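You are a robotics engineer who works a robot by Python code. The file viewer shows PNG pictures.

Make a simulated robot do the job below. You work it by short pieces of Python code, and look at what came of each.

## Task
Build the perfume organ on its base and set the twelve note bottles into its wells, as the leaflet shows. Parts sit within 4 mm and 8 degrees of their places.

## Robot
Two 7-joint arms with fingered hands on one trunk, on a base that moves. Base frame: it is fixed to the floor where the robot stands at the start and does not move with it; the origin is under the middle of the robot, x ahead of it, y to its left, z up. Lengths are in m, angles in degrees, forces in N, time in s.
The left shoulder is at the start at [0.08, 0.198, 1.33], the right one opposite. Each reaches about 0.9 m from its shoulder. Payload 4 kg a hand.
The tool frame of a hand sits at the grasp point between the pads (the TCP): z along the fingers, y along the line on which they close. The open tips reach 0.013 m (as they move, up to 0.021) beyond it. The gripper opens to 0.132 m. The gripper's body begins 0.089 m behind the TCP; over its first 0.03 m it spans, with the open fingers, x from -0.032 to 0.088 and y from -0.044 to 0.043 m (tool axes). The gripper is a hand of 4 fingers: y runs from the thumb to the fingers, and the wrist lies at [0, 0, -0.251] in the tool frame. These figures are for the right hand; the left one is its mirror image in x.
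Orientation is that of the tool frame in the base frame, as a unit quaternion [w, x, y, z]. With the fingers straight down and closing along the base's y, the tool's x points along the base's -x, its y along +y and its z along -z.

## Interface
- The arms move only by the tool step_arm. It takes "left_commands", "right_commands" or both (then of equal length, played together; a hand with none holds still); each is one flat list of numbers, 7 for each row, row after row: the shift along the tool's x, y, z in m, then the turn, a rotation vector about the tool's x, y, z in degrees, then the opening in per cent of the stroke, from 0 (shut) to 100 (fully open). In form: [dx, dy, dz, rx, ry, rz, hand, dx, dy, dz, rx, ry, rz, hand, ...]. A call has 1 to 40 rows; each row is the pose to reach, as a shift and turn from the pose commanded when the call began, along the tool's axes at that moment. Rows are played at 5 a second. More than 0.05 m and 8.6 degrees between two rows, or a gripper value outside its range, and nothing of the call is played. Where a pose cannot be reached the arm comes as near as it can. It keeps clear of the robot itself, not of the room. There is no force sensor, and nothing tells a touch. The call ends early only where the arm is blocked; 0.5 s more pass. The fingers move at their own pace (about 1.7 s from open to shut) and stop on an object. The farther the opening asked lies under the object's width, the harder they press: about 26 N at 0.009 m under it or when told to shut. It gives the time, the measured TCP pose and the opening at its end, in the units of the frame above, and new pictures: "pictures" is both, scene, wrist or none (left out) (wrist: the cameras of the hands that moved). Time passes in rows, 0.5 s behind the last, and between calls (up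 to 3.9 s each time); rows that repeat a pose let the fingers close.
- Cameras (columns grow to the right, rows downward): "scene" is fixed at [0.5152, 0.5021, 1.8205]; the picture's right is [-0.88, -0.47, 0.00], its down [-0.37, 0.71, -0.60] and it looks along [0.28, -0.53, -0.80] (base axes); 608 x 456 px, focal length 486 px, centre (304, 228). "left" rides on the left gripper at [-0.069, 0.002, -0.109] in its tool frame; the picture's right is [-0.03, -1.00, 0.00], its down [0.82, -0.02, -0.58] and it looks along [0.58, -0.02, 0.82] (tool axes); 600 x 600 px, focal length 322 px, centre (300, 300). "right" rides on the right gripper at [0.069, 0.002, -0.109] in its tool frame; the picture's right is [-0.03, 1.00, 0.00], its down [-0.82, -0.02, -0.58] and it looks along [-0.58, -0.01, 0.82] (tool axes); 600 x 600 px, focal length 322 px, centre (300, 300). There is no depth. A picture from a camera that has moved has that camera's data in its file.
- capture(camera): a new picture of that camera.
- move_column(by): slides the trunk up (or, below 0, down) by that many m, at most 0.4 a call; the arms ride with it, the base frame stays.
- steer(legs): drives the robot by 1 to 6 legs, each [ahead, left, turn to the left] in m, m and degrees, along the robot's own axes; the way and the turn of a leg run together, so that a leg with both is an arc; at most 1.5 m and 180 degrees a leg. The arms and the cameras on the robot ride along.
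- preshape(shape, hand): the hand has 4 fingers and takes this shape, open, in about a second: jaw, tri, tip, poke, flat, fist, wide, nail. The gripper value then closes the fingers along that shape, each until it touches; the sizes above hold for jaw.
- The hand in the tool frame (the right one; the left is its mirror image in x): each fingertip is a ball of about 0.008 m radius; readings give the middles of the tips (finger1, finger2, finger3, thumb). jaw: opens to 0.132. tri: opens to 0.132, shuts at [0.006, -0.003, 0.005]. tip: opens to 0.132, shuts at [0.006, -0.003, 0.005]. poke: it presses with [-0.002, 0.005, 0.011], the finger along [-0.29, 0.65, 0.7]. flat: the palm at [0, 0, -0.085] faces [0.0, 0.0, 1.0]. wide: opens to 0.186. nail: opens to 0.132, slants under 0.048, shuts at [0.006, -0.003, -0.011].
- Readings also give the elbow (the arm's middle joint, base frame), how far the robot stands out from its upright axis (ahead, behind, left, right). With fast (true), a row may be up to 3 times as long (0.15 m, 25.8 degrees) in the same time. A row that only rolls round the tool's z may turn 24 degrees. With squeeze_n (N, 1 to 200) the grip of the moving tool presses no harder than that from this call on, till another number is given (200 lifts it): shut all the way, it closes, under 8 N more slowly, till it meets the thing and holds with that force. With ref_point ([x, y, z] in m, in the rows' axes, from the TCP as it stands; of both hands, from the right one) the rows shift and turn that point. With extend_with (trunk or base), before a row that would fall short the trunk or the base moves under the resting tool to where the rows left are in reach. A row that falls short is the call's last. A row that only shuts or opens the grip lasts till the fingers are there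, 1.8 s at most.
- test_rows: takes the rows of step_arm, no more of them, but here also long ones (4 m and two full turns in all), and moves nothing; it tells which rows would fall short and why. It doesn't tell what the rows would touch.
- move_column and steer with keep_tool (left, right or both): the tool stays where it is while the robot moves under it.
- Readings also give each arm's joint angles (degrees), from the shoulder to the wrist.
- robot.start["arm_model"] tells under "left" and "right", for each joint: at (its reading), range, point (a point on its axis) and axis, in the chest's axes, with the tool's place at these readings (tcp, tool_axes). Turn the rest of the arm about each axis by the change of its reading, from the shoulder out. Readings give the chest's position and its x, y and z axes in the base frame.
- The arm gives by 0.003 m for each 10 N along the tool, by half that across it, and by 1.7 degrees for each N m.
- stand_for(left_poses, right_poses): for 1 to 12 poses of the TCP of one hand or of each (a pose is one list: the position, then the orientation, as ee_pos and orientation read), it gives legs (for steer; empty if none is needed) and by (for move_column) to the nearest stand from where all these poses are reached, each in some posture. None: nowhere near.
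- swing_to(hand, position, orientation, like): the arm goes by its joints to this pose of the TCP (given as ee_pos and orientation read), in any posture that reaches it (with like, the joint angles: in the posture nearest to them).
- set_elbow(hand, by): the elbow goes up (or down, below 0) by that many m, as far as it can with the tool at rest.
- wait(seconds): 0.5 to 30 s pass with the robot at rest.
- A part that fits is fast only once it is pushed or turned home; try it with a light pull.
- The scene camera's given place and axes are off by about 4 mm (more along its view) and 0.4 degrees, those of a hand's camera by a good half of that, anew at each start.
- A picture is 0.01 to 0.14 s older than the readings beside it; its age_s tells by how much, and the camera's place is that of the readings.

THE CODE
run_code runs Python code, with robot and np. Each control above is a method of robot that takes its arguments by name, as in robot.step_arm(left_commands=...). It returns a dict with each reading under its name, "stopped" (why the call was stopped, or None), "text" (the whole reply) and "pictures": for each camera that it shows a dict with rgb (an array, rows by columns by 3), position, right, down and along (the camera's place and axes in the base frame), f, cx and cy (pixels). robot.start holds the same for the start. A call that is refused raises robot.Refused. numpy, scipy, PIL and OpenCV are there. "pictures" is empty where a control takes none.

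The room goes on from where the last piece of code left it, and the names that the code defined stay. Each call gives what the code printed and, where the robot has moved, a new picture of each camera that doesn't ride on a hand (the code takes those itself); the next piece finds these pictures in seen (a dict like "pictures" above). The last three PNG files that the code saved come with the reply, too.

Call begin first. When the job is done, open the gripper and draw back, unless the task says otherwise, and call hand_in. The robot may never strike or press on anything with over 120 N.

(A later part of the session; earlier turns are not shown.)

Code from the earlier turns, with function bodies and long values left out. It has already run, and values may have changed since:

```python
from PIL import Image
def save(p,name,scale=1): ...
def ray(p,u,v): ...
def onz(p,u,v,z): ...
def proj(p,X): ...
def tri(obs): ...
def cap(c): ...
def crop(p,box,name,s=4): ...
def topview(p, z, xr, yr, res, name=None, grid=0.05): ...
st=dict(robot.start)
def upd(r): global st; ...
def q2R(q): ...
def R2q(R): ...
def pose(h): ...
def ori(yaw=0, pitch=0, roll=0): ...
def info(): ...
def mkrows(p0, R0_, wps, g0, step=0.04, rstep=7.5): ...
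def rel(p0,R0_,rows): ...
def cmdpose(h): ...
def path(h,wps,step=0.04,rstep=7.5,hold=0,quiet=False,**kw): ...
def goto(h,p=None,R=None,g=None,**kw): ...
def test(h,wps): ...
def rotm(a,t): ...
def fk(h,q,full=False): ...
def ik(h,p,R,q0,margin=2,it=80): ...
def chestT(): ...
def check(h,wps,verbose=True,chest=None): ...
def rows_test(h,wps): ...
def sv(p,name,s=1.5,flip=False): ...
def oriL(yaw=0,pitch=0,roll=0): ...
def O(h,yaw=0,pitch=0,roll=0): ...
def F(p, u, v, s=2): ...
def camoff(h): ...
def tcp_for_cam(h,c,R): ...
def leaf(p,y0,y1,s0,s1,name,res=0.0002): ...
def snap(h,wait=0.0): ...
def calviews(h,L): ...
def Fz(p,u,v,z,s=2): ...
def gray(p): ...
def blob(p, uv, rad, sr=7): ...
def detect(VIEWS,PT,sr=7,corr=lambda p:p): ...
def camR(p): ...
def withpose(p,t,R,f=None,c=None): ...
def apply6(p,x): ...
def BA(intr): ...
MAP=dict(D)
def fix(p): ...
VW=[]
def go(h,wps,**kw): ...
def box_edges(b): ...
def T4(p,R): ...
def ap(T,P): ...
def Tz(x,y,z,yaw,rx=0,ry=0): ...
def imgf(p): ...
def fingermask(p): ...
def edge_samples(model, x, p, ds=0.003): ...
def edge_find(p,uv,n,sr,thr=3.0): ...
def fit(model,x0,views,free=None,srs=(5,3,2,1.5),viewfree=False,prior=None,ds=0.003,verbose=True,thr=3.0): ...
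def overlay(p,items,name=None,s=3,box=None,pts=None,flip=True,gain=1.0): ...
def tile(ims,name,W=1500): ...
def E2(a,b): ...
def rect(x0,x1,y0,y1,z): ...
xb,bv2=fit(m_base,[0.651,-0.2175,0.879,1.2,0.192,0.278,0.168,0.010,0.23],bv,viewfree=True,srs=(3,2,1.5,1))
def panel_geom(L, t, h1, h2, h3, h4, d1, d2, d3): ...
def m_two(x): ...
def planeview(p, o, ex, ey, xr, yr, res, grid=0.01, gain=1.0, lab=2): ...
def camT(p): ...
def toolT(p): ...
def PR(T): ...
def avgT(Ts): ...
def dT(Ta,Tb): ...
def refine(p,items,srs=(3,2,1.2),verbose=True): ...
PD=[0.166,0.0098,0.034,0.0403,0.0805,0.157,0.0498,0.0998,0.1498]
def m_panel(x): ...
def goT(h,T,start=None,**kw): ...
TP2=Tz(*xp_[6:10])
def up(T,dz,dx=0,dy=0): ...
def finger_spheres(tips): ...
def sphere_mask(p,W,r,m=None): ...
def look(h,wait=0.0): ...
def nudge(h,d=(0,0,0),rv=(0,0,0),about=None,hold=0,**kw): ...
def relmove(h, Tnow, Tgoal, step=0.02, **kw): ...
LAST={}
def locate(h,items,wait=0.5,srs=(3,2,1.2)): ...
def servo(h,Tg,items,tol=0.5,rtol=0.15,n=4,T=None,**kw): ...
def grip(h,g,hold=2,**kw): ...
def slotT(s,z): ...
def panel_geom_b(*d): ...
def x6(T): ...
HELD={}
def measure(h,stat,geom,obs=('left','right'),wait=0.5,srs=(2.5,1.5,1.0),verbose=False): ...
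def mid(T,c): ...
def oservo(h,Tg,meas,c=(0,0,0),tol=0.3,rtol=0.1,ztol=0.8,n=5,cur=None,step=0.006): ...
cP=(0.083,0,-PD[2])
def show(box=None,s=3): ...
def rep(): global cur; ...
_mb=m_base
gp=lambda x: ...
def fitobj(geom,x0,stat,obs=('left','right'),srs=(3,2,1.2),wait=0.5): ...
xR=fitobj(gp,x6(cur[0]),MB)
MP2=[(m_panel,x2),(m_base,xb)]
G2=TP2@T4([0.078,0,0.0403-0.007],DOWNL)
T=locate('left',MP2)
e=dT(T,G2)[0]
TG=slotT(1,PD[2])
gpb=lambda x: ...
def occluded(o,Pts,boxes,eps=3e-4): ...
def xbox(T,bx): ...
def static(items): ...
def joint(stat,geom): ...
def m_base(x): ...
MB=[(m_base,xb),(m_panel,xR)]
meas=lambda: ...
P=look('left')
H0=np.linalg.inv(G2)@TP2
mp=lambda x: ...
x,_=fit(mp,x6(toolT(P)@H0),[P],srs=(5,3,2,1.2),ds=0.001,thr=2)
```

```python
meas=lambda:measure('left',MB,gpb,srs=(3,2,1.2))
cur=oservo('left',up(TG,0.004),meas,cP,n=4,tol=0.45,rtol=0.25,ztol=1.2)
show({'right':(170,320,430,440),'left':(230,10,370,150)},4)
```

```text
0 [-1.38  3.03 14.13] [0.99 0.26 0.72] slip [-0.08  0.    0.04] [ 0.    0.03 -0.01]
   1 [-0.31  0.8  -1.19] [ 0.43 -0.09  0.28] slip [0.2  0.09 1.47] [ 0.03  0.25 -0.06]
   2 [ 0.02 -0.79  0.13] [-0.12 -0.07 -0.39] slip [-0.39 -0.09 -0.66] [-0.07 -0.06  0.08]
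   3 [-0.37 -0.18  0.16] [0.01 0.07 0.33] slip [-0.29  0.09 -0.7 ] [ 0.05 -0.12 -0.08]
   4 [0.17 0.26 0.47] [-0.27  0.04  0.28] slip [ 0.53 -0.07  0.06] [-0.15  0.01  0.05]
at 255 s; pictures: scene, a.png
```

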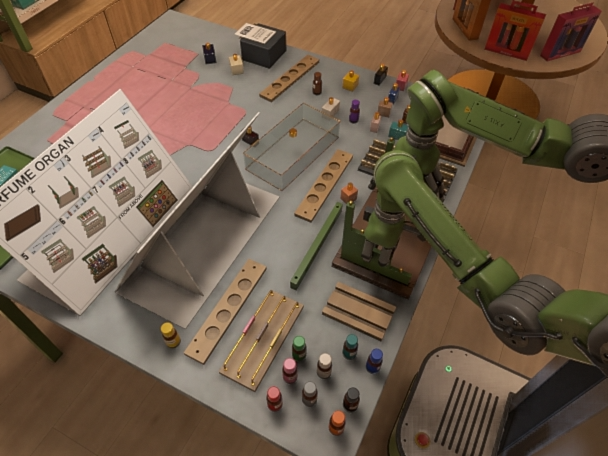

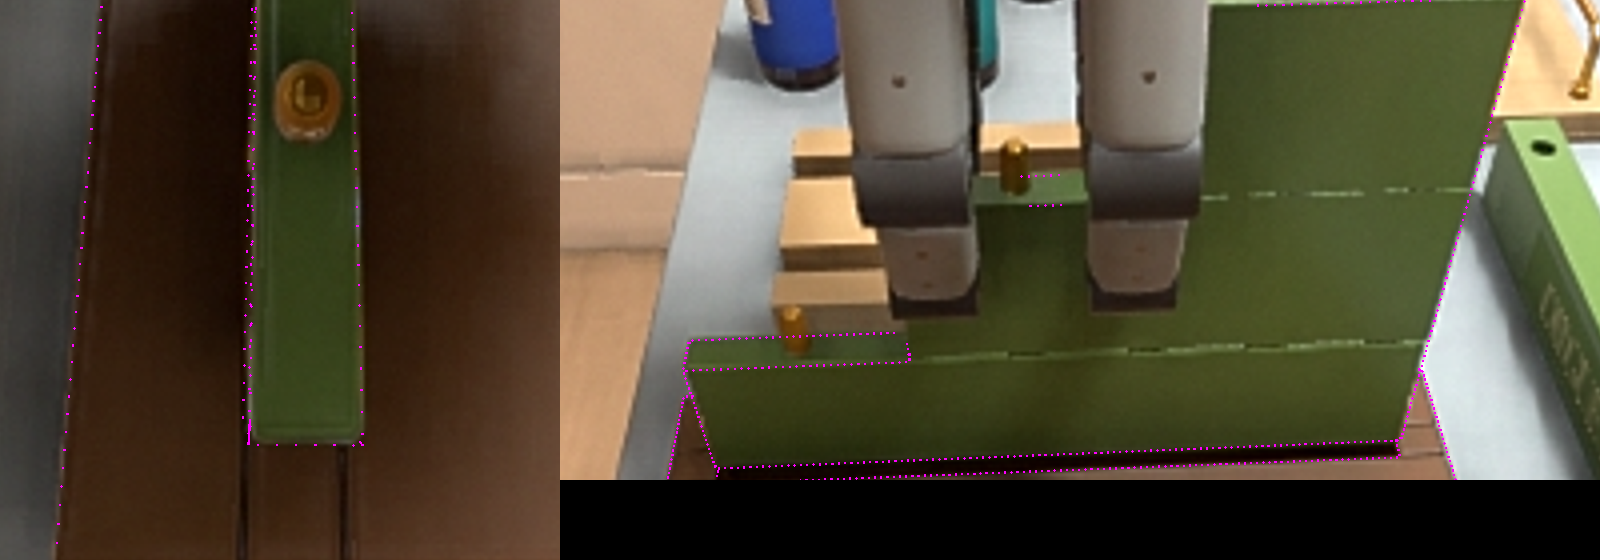

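```python
meas=lambda:measure('left',MB,gp,srs=(2.5,1.5,1))
nudge('left',(-0.0004,-0.0002,-0.003),(0,0,-0.15),step=0.001);rep()
e,er=dT(mid(cur[0],cP),mid(TG,cP))
nudge('left',(-0.0005*(e[0]+0.3),-0.0005*e[1],-0.004),(0,0,-0.4*er[2]),step=0.001);rep()
show({'right':(170,300,430,420),'left':(230,10,370,150)},4)
```

```text
[-0.36 -0.25  1.59] [-0.17  0.02 -0.17] slip [-0.07  0.02  0.57] [ 0.09  0.28 -0.07] tool [ 0.6442 -0.1028  0.9454]
[-0.82  0.25 -2.46] [-0.02 -0.01 -0.23] slip [ 0.05 -0.11  0.05] [ 0.06 -0.09  0.03] tool [ 0.6436 -0.1025  0.9415]
at 258 s; pictures: scene, a.png
```

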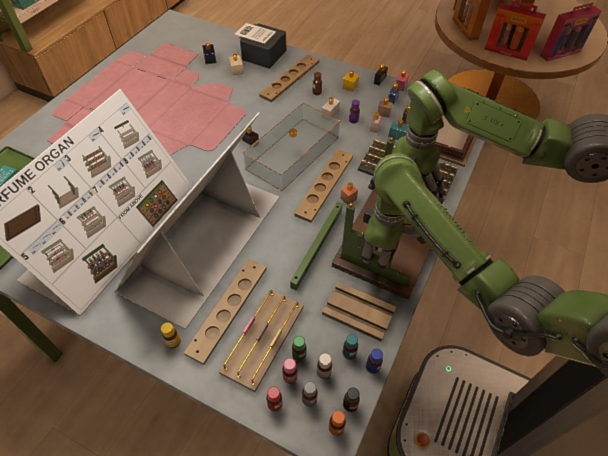

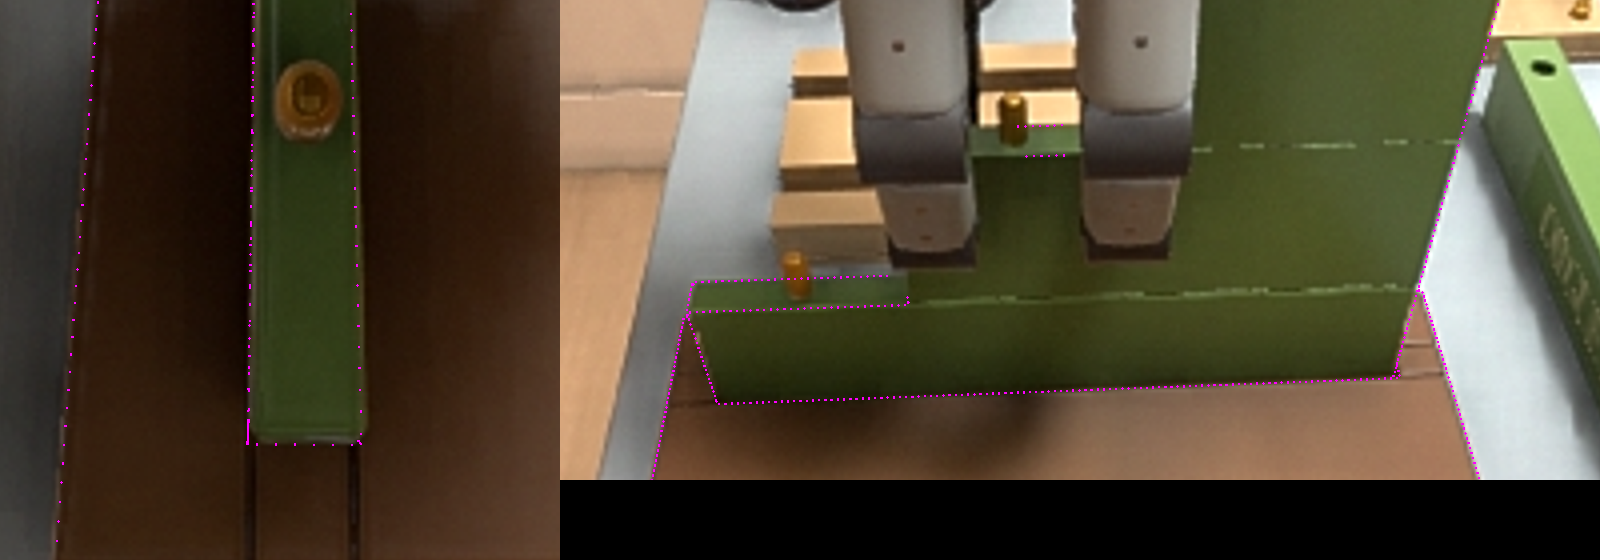

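```python
nudge('left',(0.0003,0,-0.005),step=0.0015);rep()
nudge('left',(0,0,-0.004),step=0.0015);rep()
nudge('left',(0,0,-0.0022),step=0.0015);rep()
if dT(mid(cur[0],cP),mid(TG,cP))[0][2]<-11.3:
    grip('left',8,hold=1);grip('left',18,hold=2)
    nudge('left',(-0.004,0,0.035),step=0.01)
    nudge('left',(-0.01,0,0.045),step=0.02)
    xL=fitobj(gp,x6(cur[0]),MB);print(dT(mid(Tz(*xL),cP),mid(TG,cP)))
show(None,2)
```

```text
[ 1.07  0.03 -7.6 ] [-0.13 -0.06 -0.04] slip [ 0.11  0.41 -0.7 ] [-0.13  0.13 -0.1 ] tool [ 0.6454 -0.1025  0.9355]
[  0.01   0.11 -10.87] [-0.09  0.15 -0.08] slip [-0.03 -0.07  0.1 ] [ 0.06 -0.23 -0.03] tool [ 0.6445 -0.1025  0.9327]
[  0.06   0.01 -12.7 ] [-0.2   0.09 -0.02] slip [-0.02  0.17 -0.23] [-0.04 -0.02 -0.02] tool [ 0.6445 -0.1024  0.9306]
grip 0.0121 [[-0.0176, 0.0129, 0.0048], [0.0178, 0.0119, 0.0054], [0.0177, -0.0138, 0.0054], [-0.0181, -0.0121, 0.0038]]
grip 0.0235 [[-0.0177, 0.02, 0.0047], [0.0183, 0.0202, 0.0056], [0.0177, -0.0208, 0.0057], [-0.0188, -0.02, 0.0052]]
n 1103 med|r| 0.21 in<0.5: 0.82 x [ 0.5663 -0.1046  0.8992  1.2022  0.0711  0.0092]
(array([  0.28,  -0.23, -12.43]), array([ 0.07,  0.01, -0.04]))
at 267 s; pictures: scene, a.png
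```

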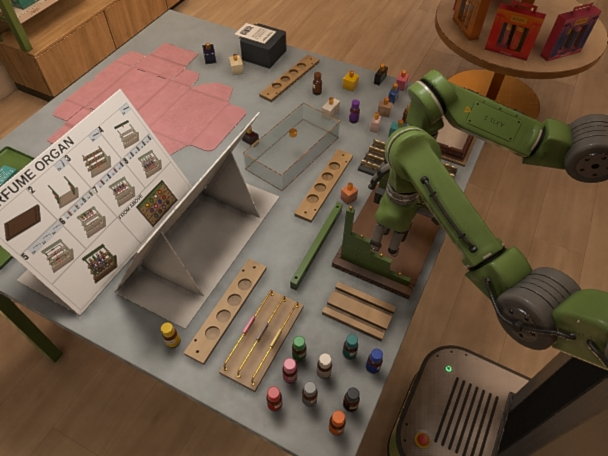

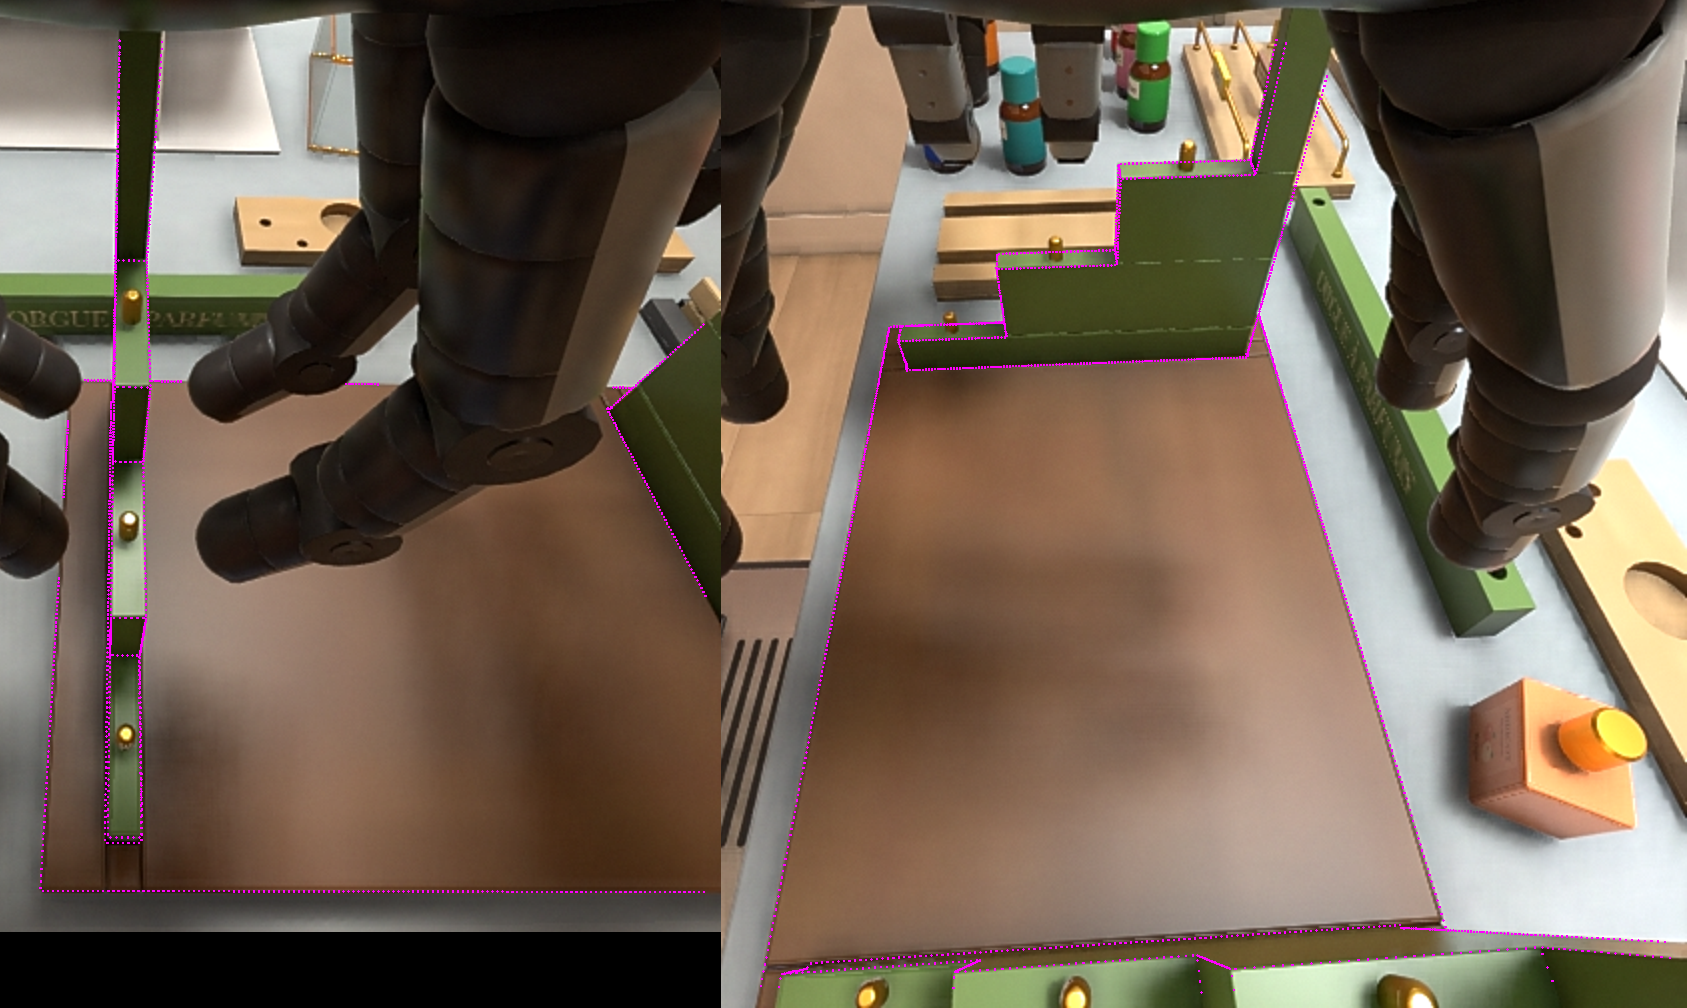

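```python
def circ(cx,cy,z,r,n=16):
    a=np.linspace(0,2*np.pi,n+1);rr=r/np.cos(np.pi/n)
    P=np.stack([cx+rr*np.cos(a),cy+rr*np.sin(a),np.full(n+1,z)],1);return [(P[i],P[i+1]) for i in range(n)]
def shelf_geom(W,L,H,hx,hr,rx,rr,wx,wp,wr,bottom=True):
    b=([-W/2,-L/2,-H],[W/2,L/2,0]);E=box_edges(b)
    if not bottom: E=[e for e in E if max(e[0][2],e[1][2])>-1e-6]
    for s in(-1,1): E+=circ(hx,s*0.115,0,hr,10)+circ(rx,s*0.096,0,rr,10)
    for k in range(4): E+=circ(wx,(k-1.5)*wp,0,wr,24)
    return E,[b]
def m_sh2(x):
    E,bx=shelf_geom(*x[8:]);Eo=[];Bo=[]
    for k in(0,1):
        T=Tz(*x[4*k:4*k+4]);Eo+=list(ap(T,np.array(E)));Bo+=xbox(T,bx)
    return np.eye(4),Eo,Bo
cA=(MAP['A1']+MAP['A4'])/2;cB=(MAP['B1']+MAP['B4'])/2
def yawof(a,b): d=a-b;return np.degrees(np.arctan2(-d[0],d[1]))
x0=np.r_[cA,yawof(MAP['A1'],MAP['A4'])+180,cB,yawof(MAP['B1'],MAP['B4']),0.049,0.26,0.011,0,0.0032,-0.018,0.0028,0.004,0.044,0.0155]
sv_=[VW[i] for i in (1,2,3,4,5,7,8,14,15,16,17,18,21)]
xs,vs=fit(m_sh2,x0,sv_,viewfree=False,srs=(3,2,1.5,1))
tile([overlay(p,[(m_sh2,xs)],box=b,s=3) for p,b in [(vs[0],(110,160,490,280)),(vs[7],(110,190,490,310))]],'a.png',1500)
def hdr_geom(W,L,H,hr):
    b=([-W/2,-L/2,-H],[W/2,L/2,0]);E=box_edges(b)
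    for s in(-1,1): E+=circ(0,s*0.115,0,hr,10)
    return E,[b]
m_hdr=lambda x:(Tz(*x[:4]),)+hdr_geom(*x[4:])
cH=(MAP['H1']+MAP['H2'])/2
xh,vs=fit(m_hdr,np.r_[cH,yawof(MAP['H1'],MAP['H2']),0.016,0.26,0.028,0.0032],[VW[i] for i in (0,1,2,3,4,5,7,10,14,15,21,22,24,25)],srs=(3,2,1.5,1))
tile([overlay(p,[(m_hdr,xh)],box='auto',s=3) for p in [vs[-2],vs[8]]],'b.png',1500)
```

```text
n 5827 med|r| 0.15 in<0.5: 0.97 x [  0.8943   0.1336   0.8727 181.3788   0.8723  -0.2971   0.8726   1.0892   0.048    0.26     0.0121   0.       0.0033  -0.018    0.0029   0.004
   0.044    0.0156]
n 2616 med|r| 0.19 in<0.5: 0.90 x [ 0.7978 -0.1094  0.8898  2.0438  0.0158  0.2597  0.0295  0.0036]
at 267 s; pictures: a.png, b.png
```

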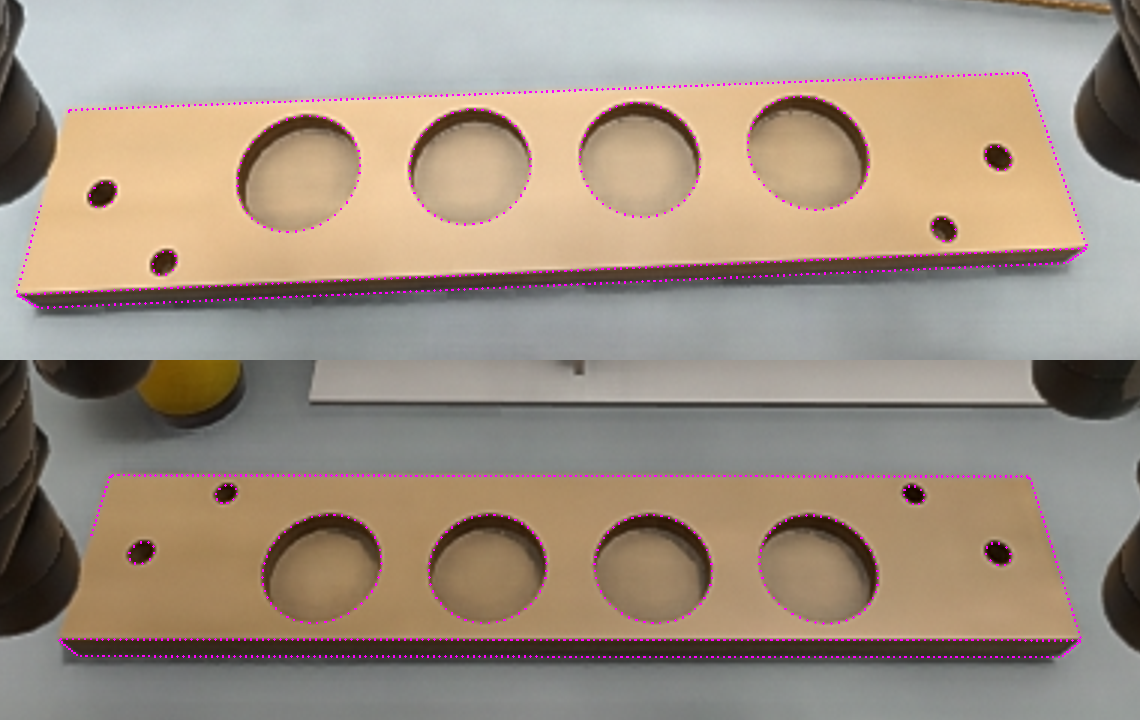

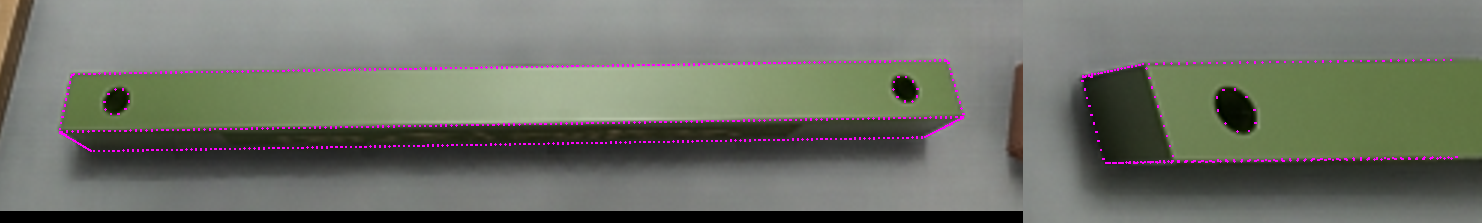

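```python
ZT=0.8603
SD=list(xs[8:]);SD[2]=0.012;SD[3]=0
HD=[0.016,0.26,0.03,0.0036]
def top(p,z,xr,yr,res=0.0004,**kw): return planeview(p,[0,0,z],[0,-1,0],[1,0,0],(-yr[1],-yr[0]),xr,res,**kw)
tile([top(VW[1],ZT,(0.74,1.02),(-0.45,-0.15)),top(VW[1],ZT+0.038,(0.74,1.02),(-0.45,-0.15)),top(VW[8],ZT,(0.74,1.02),(-0.45,-0.15)),top(VW[8],ZT+0.038,(0.74,1.02),(-0.45,-0.15))],'a.png')
```

```text
at 267 s; pictures: none, as the robot has not moved
```

```python
print(Image.open('a.png').size)
_tile=tile
def tile(ims,name,W=1600):
    _tile(ims,name,W);im=Image.open(name)
    s=min(1,1700/im.width,1700/im.height)
    if s<1: im.resize((int(im.width*s),int(im.height*s)),Image.LANCZOS).save(name)
tile([top(VW[1],ZT,(0.74,1.02),(-0.45,-0.15)),top(VW[1],ZT+0.038,(0.74,1.02),(-0.45,-0.15)),top(VW[8],ZT,(0.74,1.02),(-0.45,-0.15)),top(VW[8],ZT+0.038,(0.74,1.02),(-0.45,-0.15))],'a.png')
```

```text
(751, 2800)
at 267 s; pictures: a.png
```

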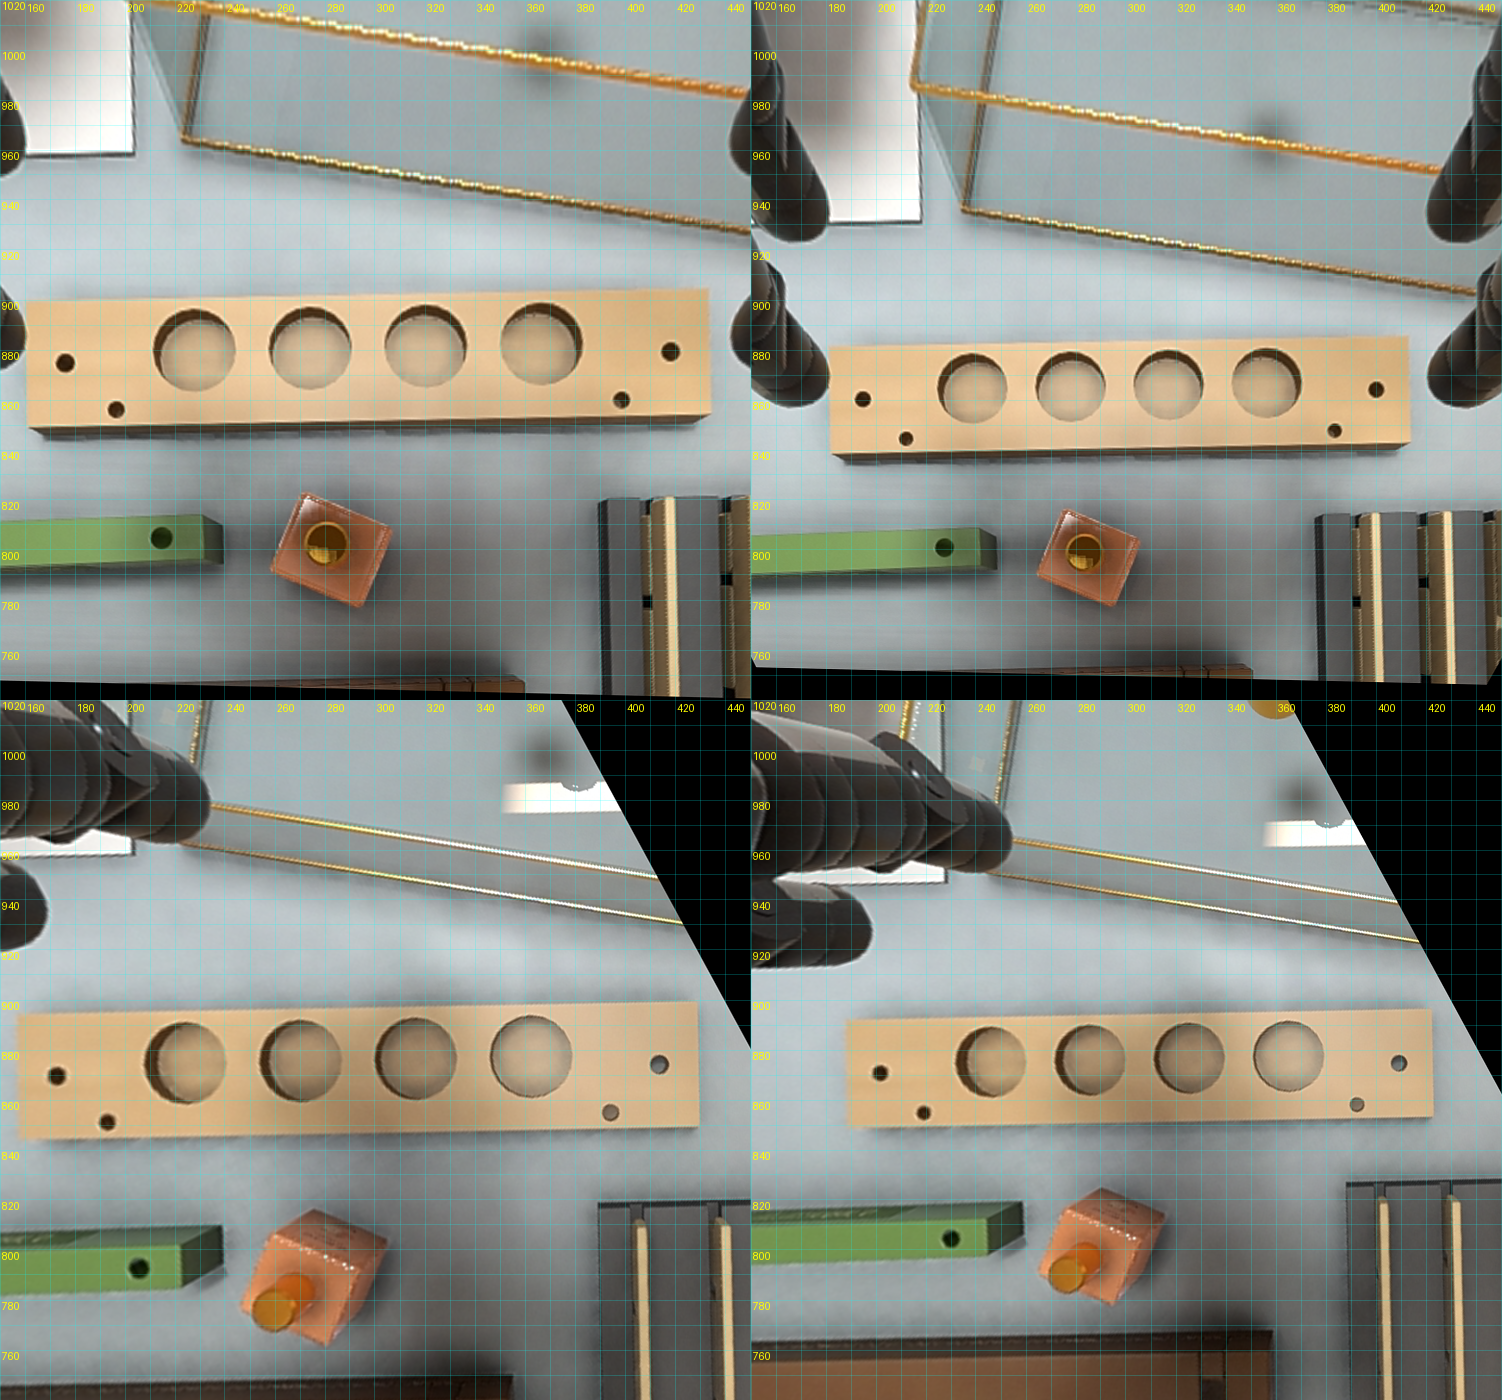

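```python
go('left',[([0.62,-0.05,1.03],None,None),([0.64,0.1,1.04],None,100)])
go('right',[([0.66,-0.24,1.05],O('right',90,0),44),([0.69,-0.22,1.09],None,None),([0.80,-0.22,1.09],None,None),([0.82,-0.3,1.05],None,None)])
r=upd(robot.steer(legs=[[0.04,0,0]]))
TSB=Tz(*xs[4:8]);TSA=Tz(*xs[0:4])
m_shelf=lambda x:(Tz(*x[:6]),)+shelf_geom(*SD)
MSB=[(m_shelf,x6(TSB))]
GS=TSB@T4([-0.0015,-0.028,0.0022],O('right',90))
goT('right',up(GS,0.09))
T=servo('right',up(GS,0.08),MSB,n=1,tol=1,rtol=0.4)
overlay(LAST['right'],MSB,'a.png',s=2);info()
```

```text
left at [0.6405 0.0997 1.0416] err mm [ 0.5 -0.3  1.6] deg 0.28 w 0.1276
right at [ 0.8208 -0.2993  1.0497] err mm [ 0.8  0.7 -0.3] deg 0.20 w 0.0573
right at [ 0.8687 -0.3262  0.9682] err mm [-2.6 -1.   3.4] deg 0.36 w 0.0573
servo 0 [-0.32  0.56 -0.25] [0.1  0.18 0.17]
left [0.6805 0.0983 1.0407] z [ 0.     -0.016  -0.9999] y [ 0.     -0.9999  0.016 ] w 0.1295 q [7.6, -36.9, 83.6, 66.2, 120.4, 148.7, 22.0] elb [0.3819, 0.0629, 1.2071]
right [ 0.8703 -0.3261  0.9537] z [-0.0043  0.0014 -1.    ] y [-0.9997 -0.0226  0.0042] w 0.0573 q [-1.0, 20.0, 40.9, 32.9, 142.0, 115.0, -38.3] elb [0.5626, -0.3313, 1.226]
base [0.2608, -0.1381, 0.3] chest [0.2635, -0.1399, 1.4311] t 276.6 [0.681, 0.275, 0.321, 0.282]
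at 277 s; pictures: scene, a.png
```

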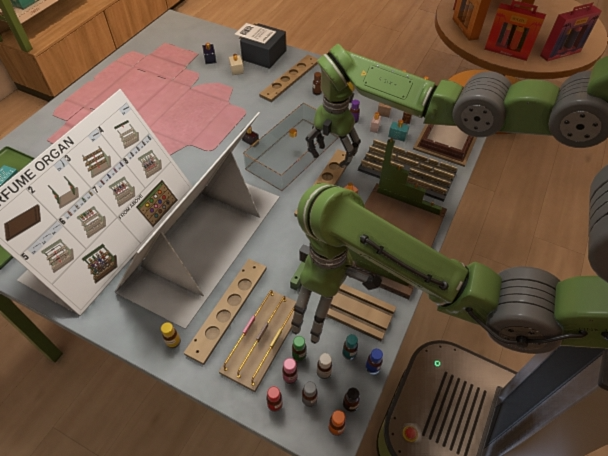

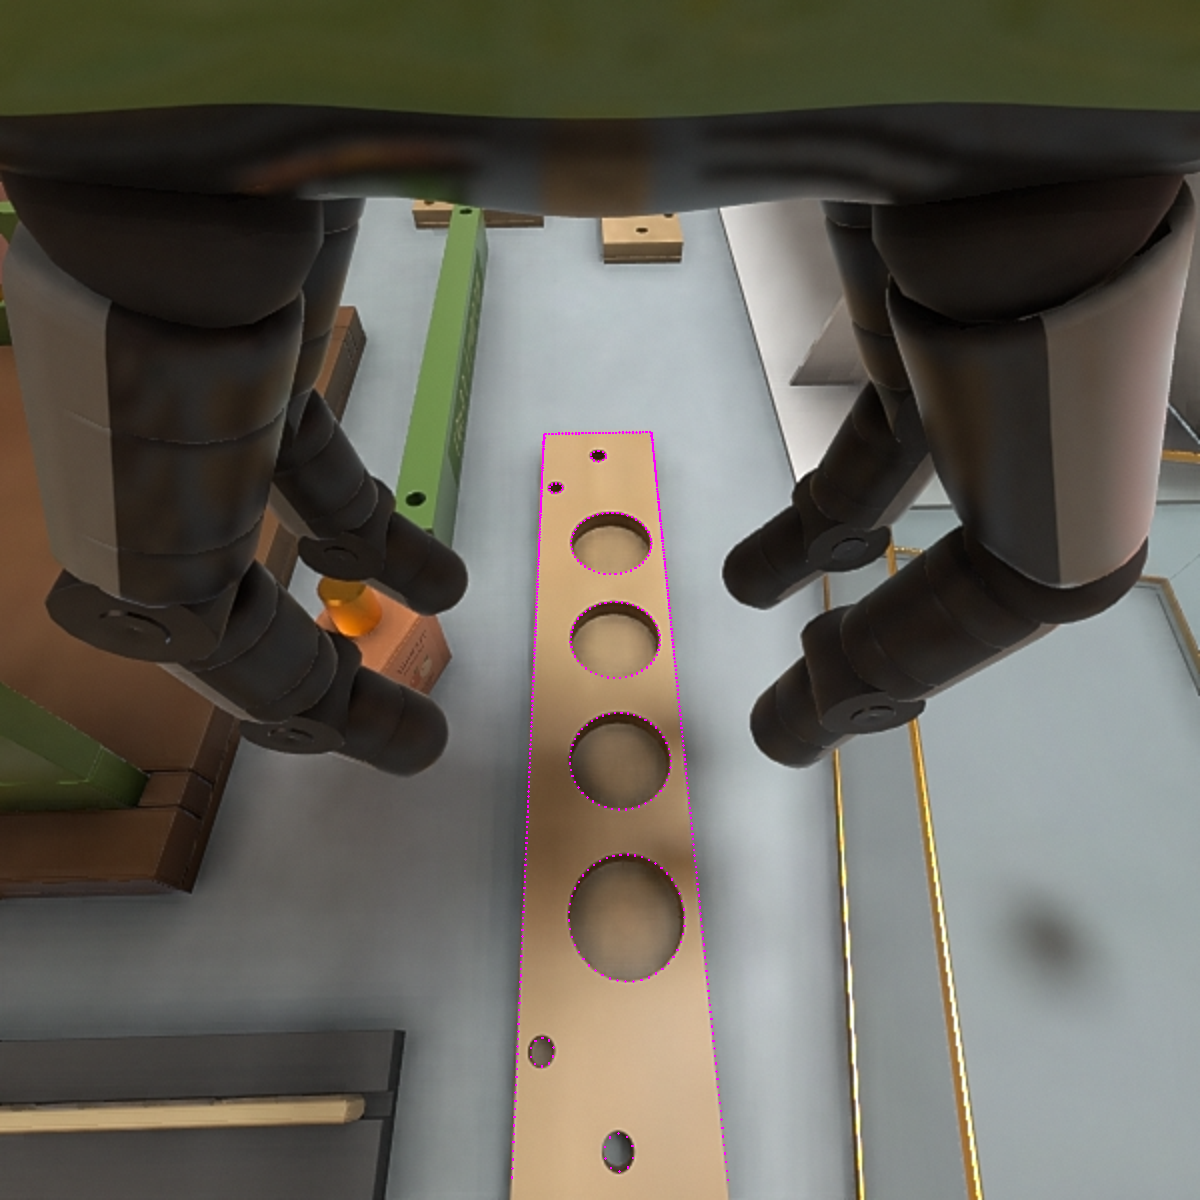

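```python
print(check('right',[(GS[:3,3],None,None)]))
relmove('right',T,up(GS,0.035));T=locate('right',MSB);print(dT(T,up(GS,0.035)))
relmove('right',T,up(GS,0.014),step=0.007);T=locate('right',MSB);print(dT(T,up(GS,0.014)))
overlay(LAST['right'],MSB,'a.png',s=2);info()
```

```text
ok [ -1.  28.  24.  29. 150.  98. -30.]
True
(array([-1.39, -0.46,  1.08]), array([-0.01, -0.17,  0.15]))
(array([ 0.04,  0.5 , -0.71]), array([-0.05,  0.1 , -0.22]))
left [0.6805 0.0983 1.0407] z [ 0.     -0.018  -0.9998] y [ 0.     -0.9998  0.018 ] w 0.1295 q [7.6, -36.9, 83.6, 66.2, 120.4, 148.7, 22.0] elb [0.3819, 0.0629, 1.2071]
right [ 0.8705 -0.3256  0.8901] z [-0.0014 -0.0014 -1.    ] y [-0.9999 -0.0141  0.0014] w 0.0573 q [-1.2, 25.4, 28.0, 30.7, 148.5, 101.3, -31.0] elb [0.566, -0.3344, 1.2065]
base [0.2608, -0.1381, 0.3] chest [0.2636, -0.1399, 1.4311] t 280.4 [0.681, 0.275, 0.321, 0.282]
at 280 s; pictures: scene, a.png
```

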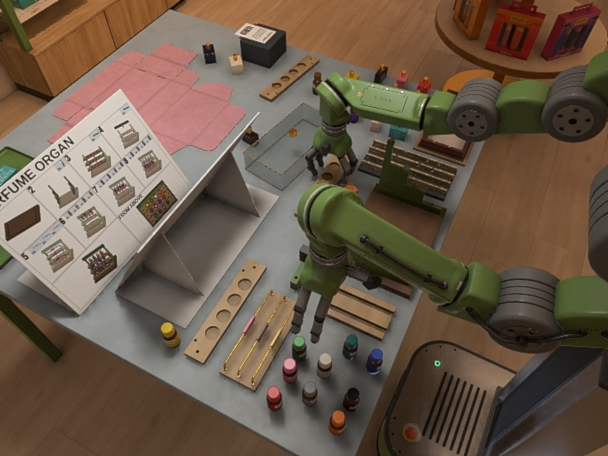

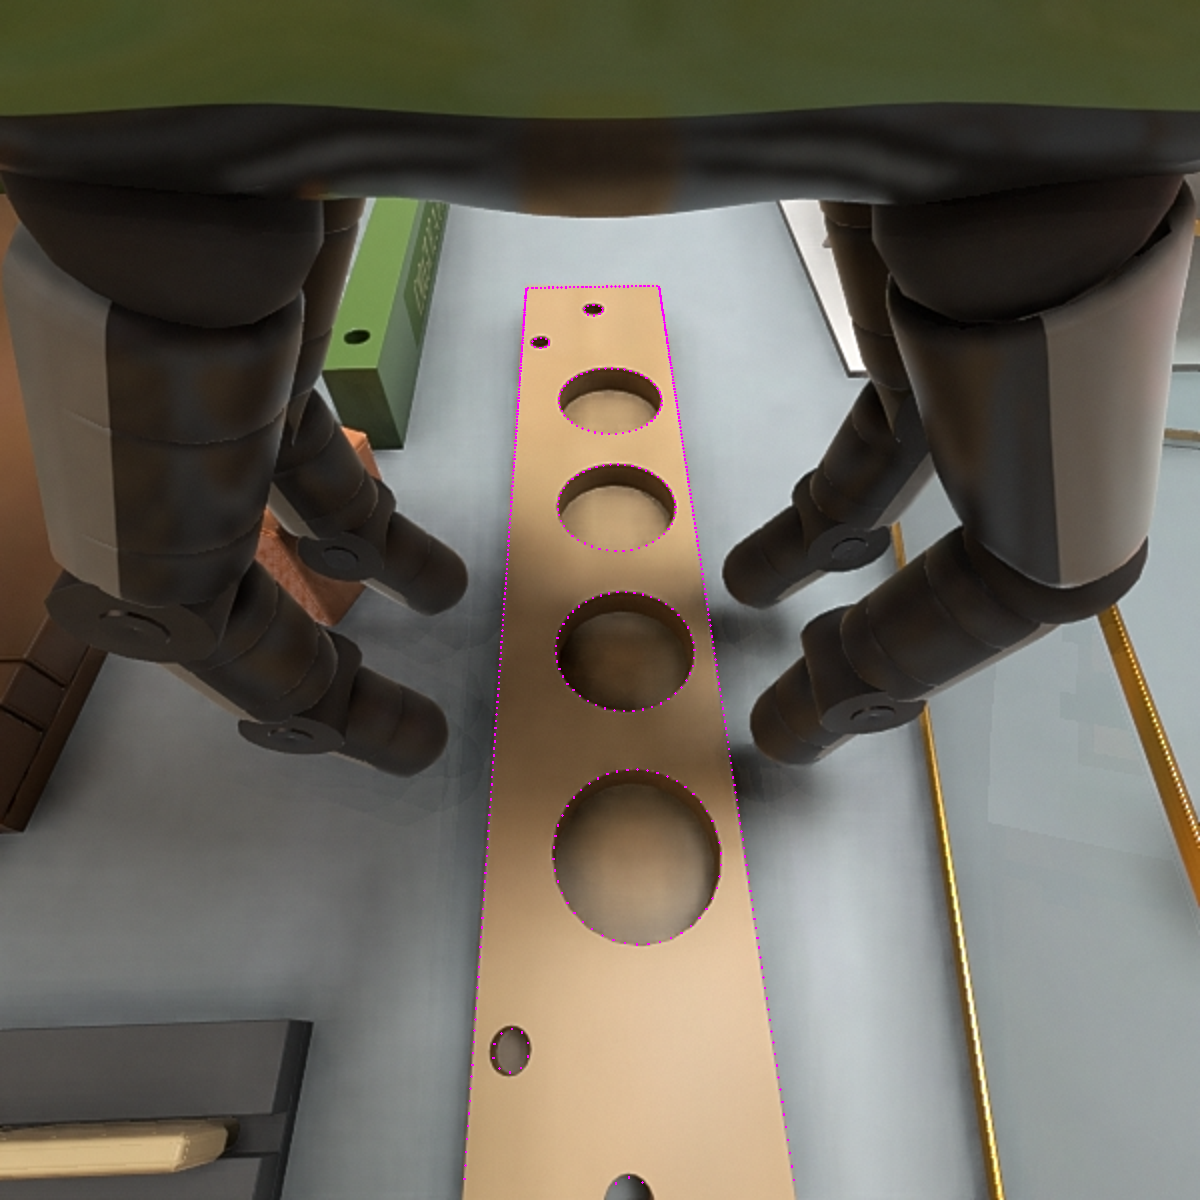

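```python
GS=TSB@T4([-0.0005,-0.028,0.0015],O('right',90))
relmove('right',T,GS,step=0.004,g=41);T=locate('right',MSB);print(dT(T,GS),st['right_ee_pos'])
grip('right',36,hold=0);grip('right',22)
P=look('right',0.5)
x,_=fit(m_shelf,x6(toolT(P)@np.linalg.inv(T)@TSB),[P],srs=(5,3,1.5,1));H0=np.linalg.inv(toolT(P))@Tz(*x);print(H0)
nudge('right',(0,0,0.012),step=0.003)
P=look('right',0.5)
x,_=fit(m_shelf,x6(toolT(P)@H0),[P],srs=(5,3,1.5,1));HELD['right']=np.linalg.inv(toolT(P))@Tz(*x);print(dT(HELD['right'],H0),st['right_grip_width'])
overlay(P,[(m_shelf,x)],'a.png',s=2)
```

```text
(array([ 0.3, -0.3,  0.2]), array([-0.07,  0.18, -0.19])) [0.8727, -0.3269, 0.8744]
grip 0.048 [[0.0177, 0.0324, 0.0053], [-0.0185, 0.0317, 0.005], [-0.0186, -0.0325, 0.0054], [0.0182, -0.0324, 0.0057]]
grip 0.0413 [[0.0182, 0.0296, 0.0054], [-0.0188, 0.0279, 0.0051], [-0.0183, -0.0281, 0.005], [0.0182, -0.0279, 0.0052]]
n 271 med|r| 0.16 in<0.5: 0.96 x [ 0.8692 -0.2976  0.8724  0.8231  0.0608 -0.0799]
[[ 0.0018 -1.      0.003  -0.0285]
 [-1.     -0.0018  0.0063  0.0015]
 [-0.0063 -0.0031 -1.      0.001 ]
 [ 0.      0.      0.      1.    ]]
n 270 med|r| 0.16 in<0.5: 0.97 x [ 0.8694 -0.2973  0.8849  0.8146 -0.1212 -0.2423]
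(array([ 0.  , -0.03,  0.1 ]), array([-0.05,  0.16,  0.01])) 0.0413
at 286 s; pictures: scene, a.png
```

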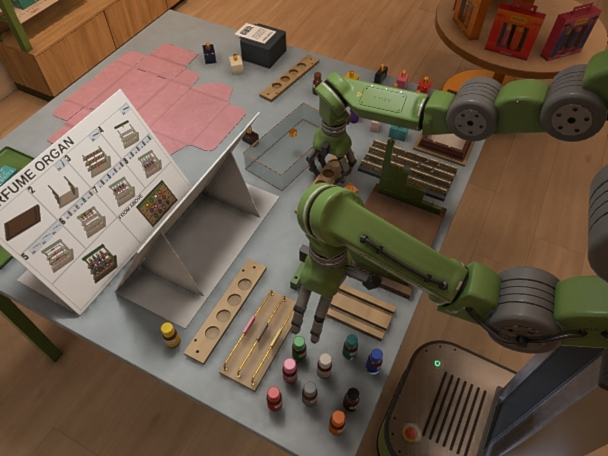

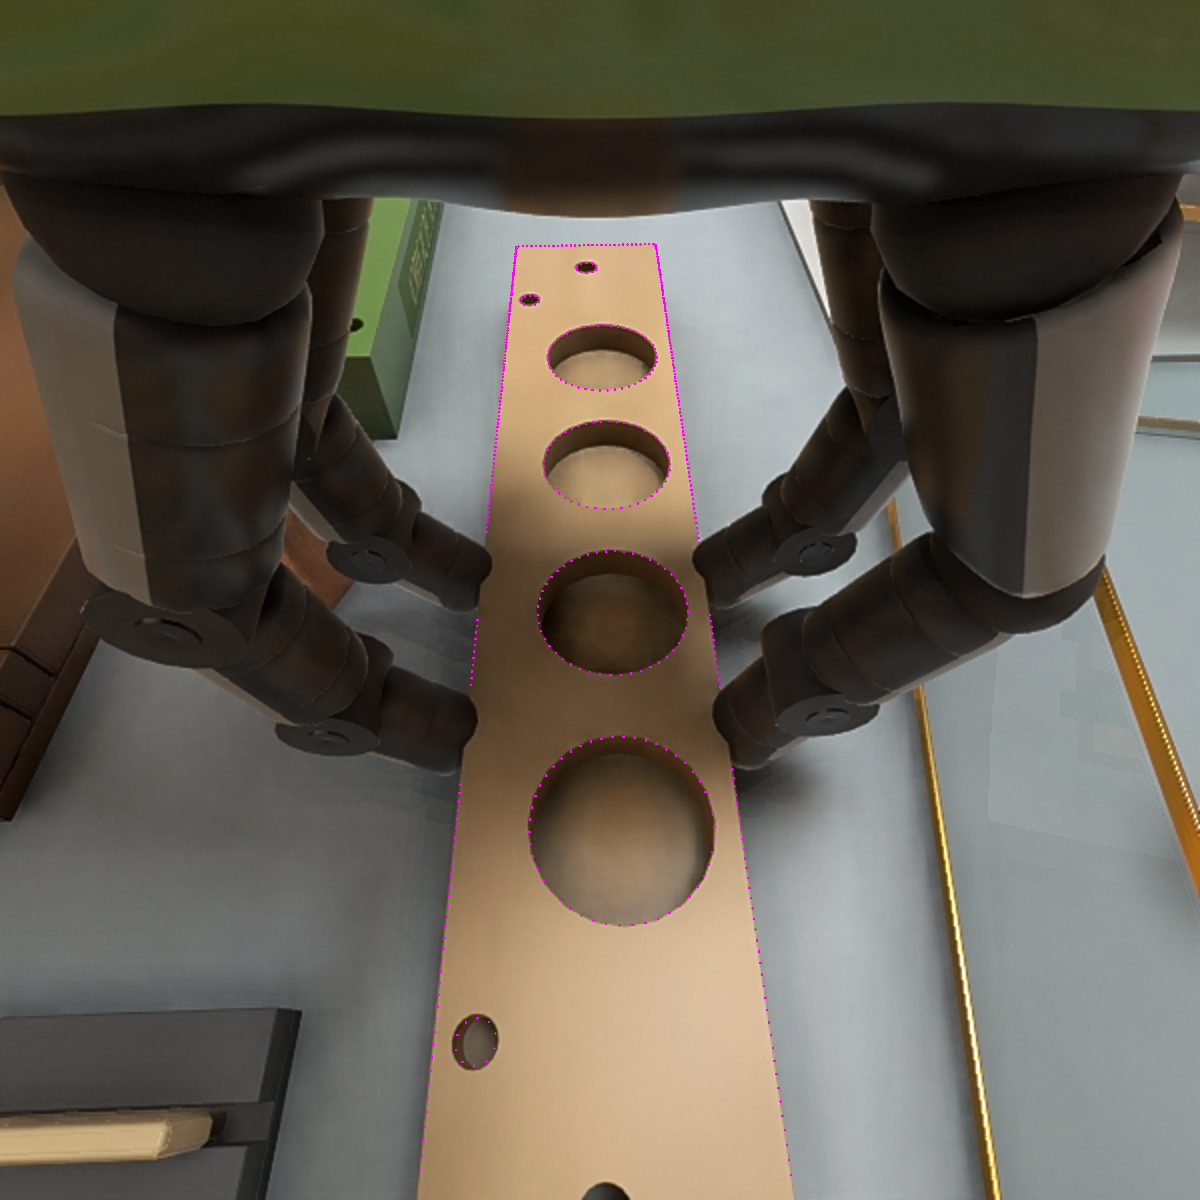

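```python
def seatT(px,pz,thick):
    a=ap(Tz(*xL),[px,0,pz]);b=ap(Tz(*xR),[px,0,pz]);c=(a+b)/2
    print('pin span',np.linalg.norm(a-b));return Tz(c[0],c[1],c[2]+thick,yawof(a,b))
TG=seatT(0.025,0,0.012);print(x6(TG))
def tool_for(h,To): return To@np.linalg.inv(HELD[h])
def wp(T,g=None): p,R=PR(T);return (p,R,g)
Tt=tool_for('right',TG);p=Tt[:3,3];R=PR(Tt)[1]
w=[([0.87,-0.325,0.96],None,None),([0.85,-0.29,1.05],None,None),([0.83,p[1],1.105],R,None),([0.675,p[1],1.105],None,None),([0.675,p[1],1.03],None,None),([0.625,p[1],1.02],None,None),([0.622,p[1],0.98],None,None),([p[0]-0.005,p[1],0.975],None,None),([p[0]-0.004,p[1],p[2]+0.03],None,None)]
print(check('right',w));print(rows_test('right',w))
```

```text
pin span 0.22978795427220708
[ 0.5935 -0.219   0.9114  1.0888  0.      0.    ]
row 15 of 27 fails [ 0.675  -0.2474  1.105 ] e 0.005 [-15. -38.  95.  62. 106. 164. -60.]
False
right hand would fall short: row 5 (row 5: joint 3, 6 at its end (1 is at the shoulder); short by 0.017 m and 0.0 degrees; another posture of the arm reaches the last pose; with extend_with the robot looks for a place from which the rows are in reach)
at 286 s; pictures: scene
```

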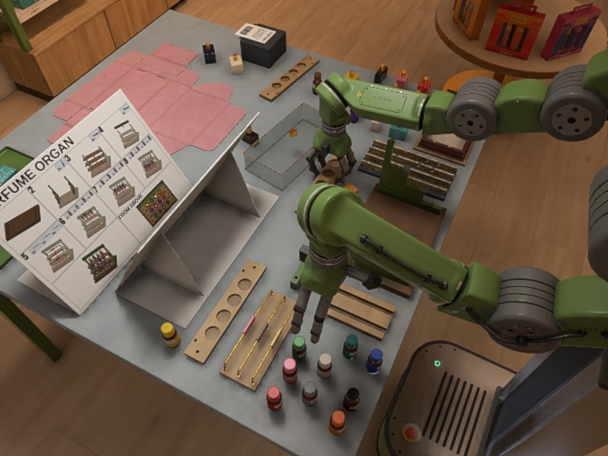

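```python
go('right',w[:2]+[([0.85,p[1],1.11],R,None)],step=0.02)
r=upd(robot.steer(legs=[[-0.07,0,0]]))
print(pose('right')[0],st['right_grip_width'])
w2=[([0.675,p[1],1.11],R,None)]+w[4:]
print(rows_test('right',w2))
go('right',w2,step=0.02)
go('left',[([0.58,0.05,1.03],O('left',-60,0),None),([0.57,-0.02,1.0],O('left',-65,0),None)])
MO=[(m_base,xb),(m_panel,xR),(m_panel,xL)]
gs=lambda x:shelf_geom(*SD)
cP=(0,0,-0.012)
meas=lambda:measure('right',MO,gs,srs=(3,2,1.2),verbose=True)
rep();show(None,2);info()
```

```text
right at [ 0.8485 -0.2476  1.1102] err mm [-1.5 -0.2  0.2] deg 0.18 w 0.0413
[ 0.7723 -0.248   1.1138] 0.0413
every row is in reach
right at [ 0.5951 -0.2482  0.9409] err mm [ 3.5 -0.8 -1.6] deg 0.44 w 0.0414
left at [ 0.5692 -0.0201  1.0035] err mm [-0.8 -0.1  3.5] deg 0.41 w 0.1295
n 1193 med|r| 0.17 in<0.5: 0.88 x [ 0.595  -0.2184  0.9399  1.2222 -0.3344  0.4926]
[ 1.4   0.54 28.49] [-0.34  0.49  0.13] slip [ 0.09 -0.23  0.04] [-0.19  0.33  0.03] tool [ 0.5969 -0.2467  0.941 ]
left [ 0.5693 -0.02    1.0034] z [ 0.0038  0.0023 -1.    ] y [-0.9039 -0.4277 -0.0044] w 0.1295 q [-15.0, -44.9, 79.5, 73.9, 126.8, 138.8, -13.0] elb [0.277, 0.0568, 1.1942]
right [ 0.5952 -0.2484  0.9411] z [-0.0127  0.0013 -0.9999] y [-0.9997 -0.0226  0.0127] w 0.0415 q [-15.1, -33.9, 69.0, 65.4, 135.6, 126.2, -30.7] elb [0.3036, -0.3305, 1.1739]
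base [0.1905, -0.1385, 0.3] chest [0.1927, -0.1398, 1.4282] t 298.8 [0.473, 0.275, 0.295, 0.288]
at 299 s; pictures: scene, a.png
```

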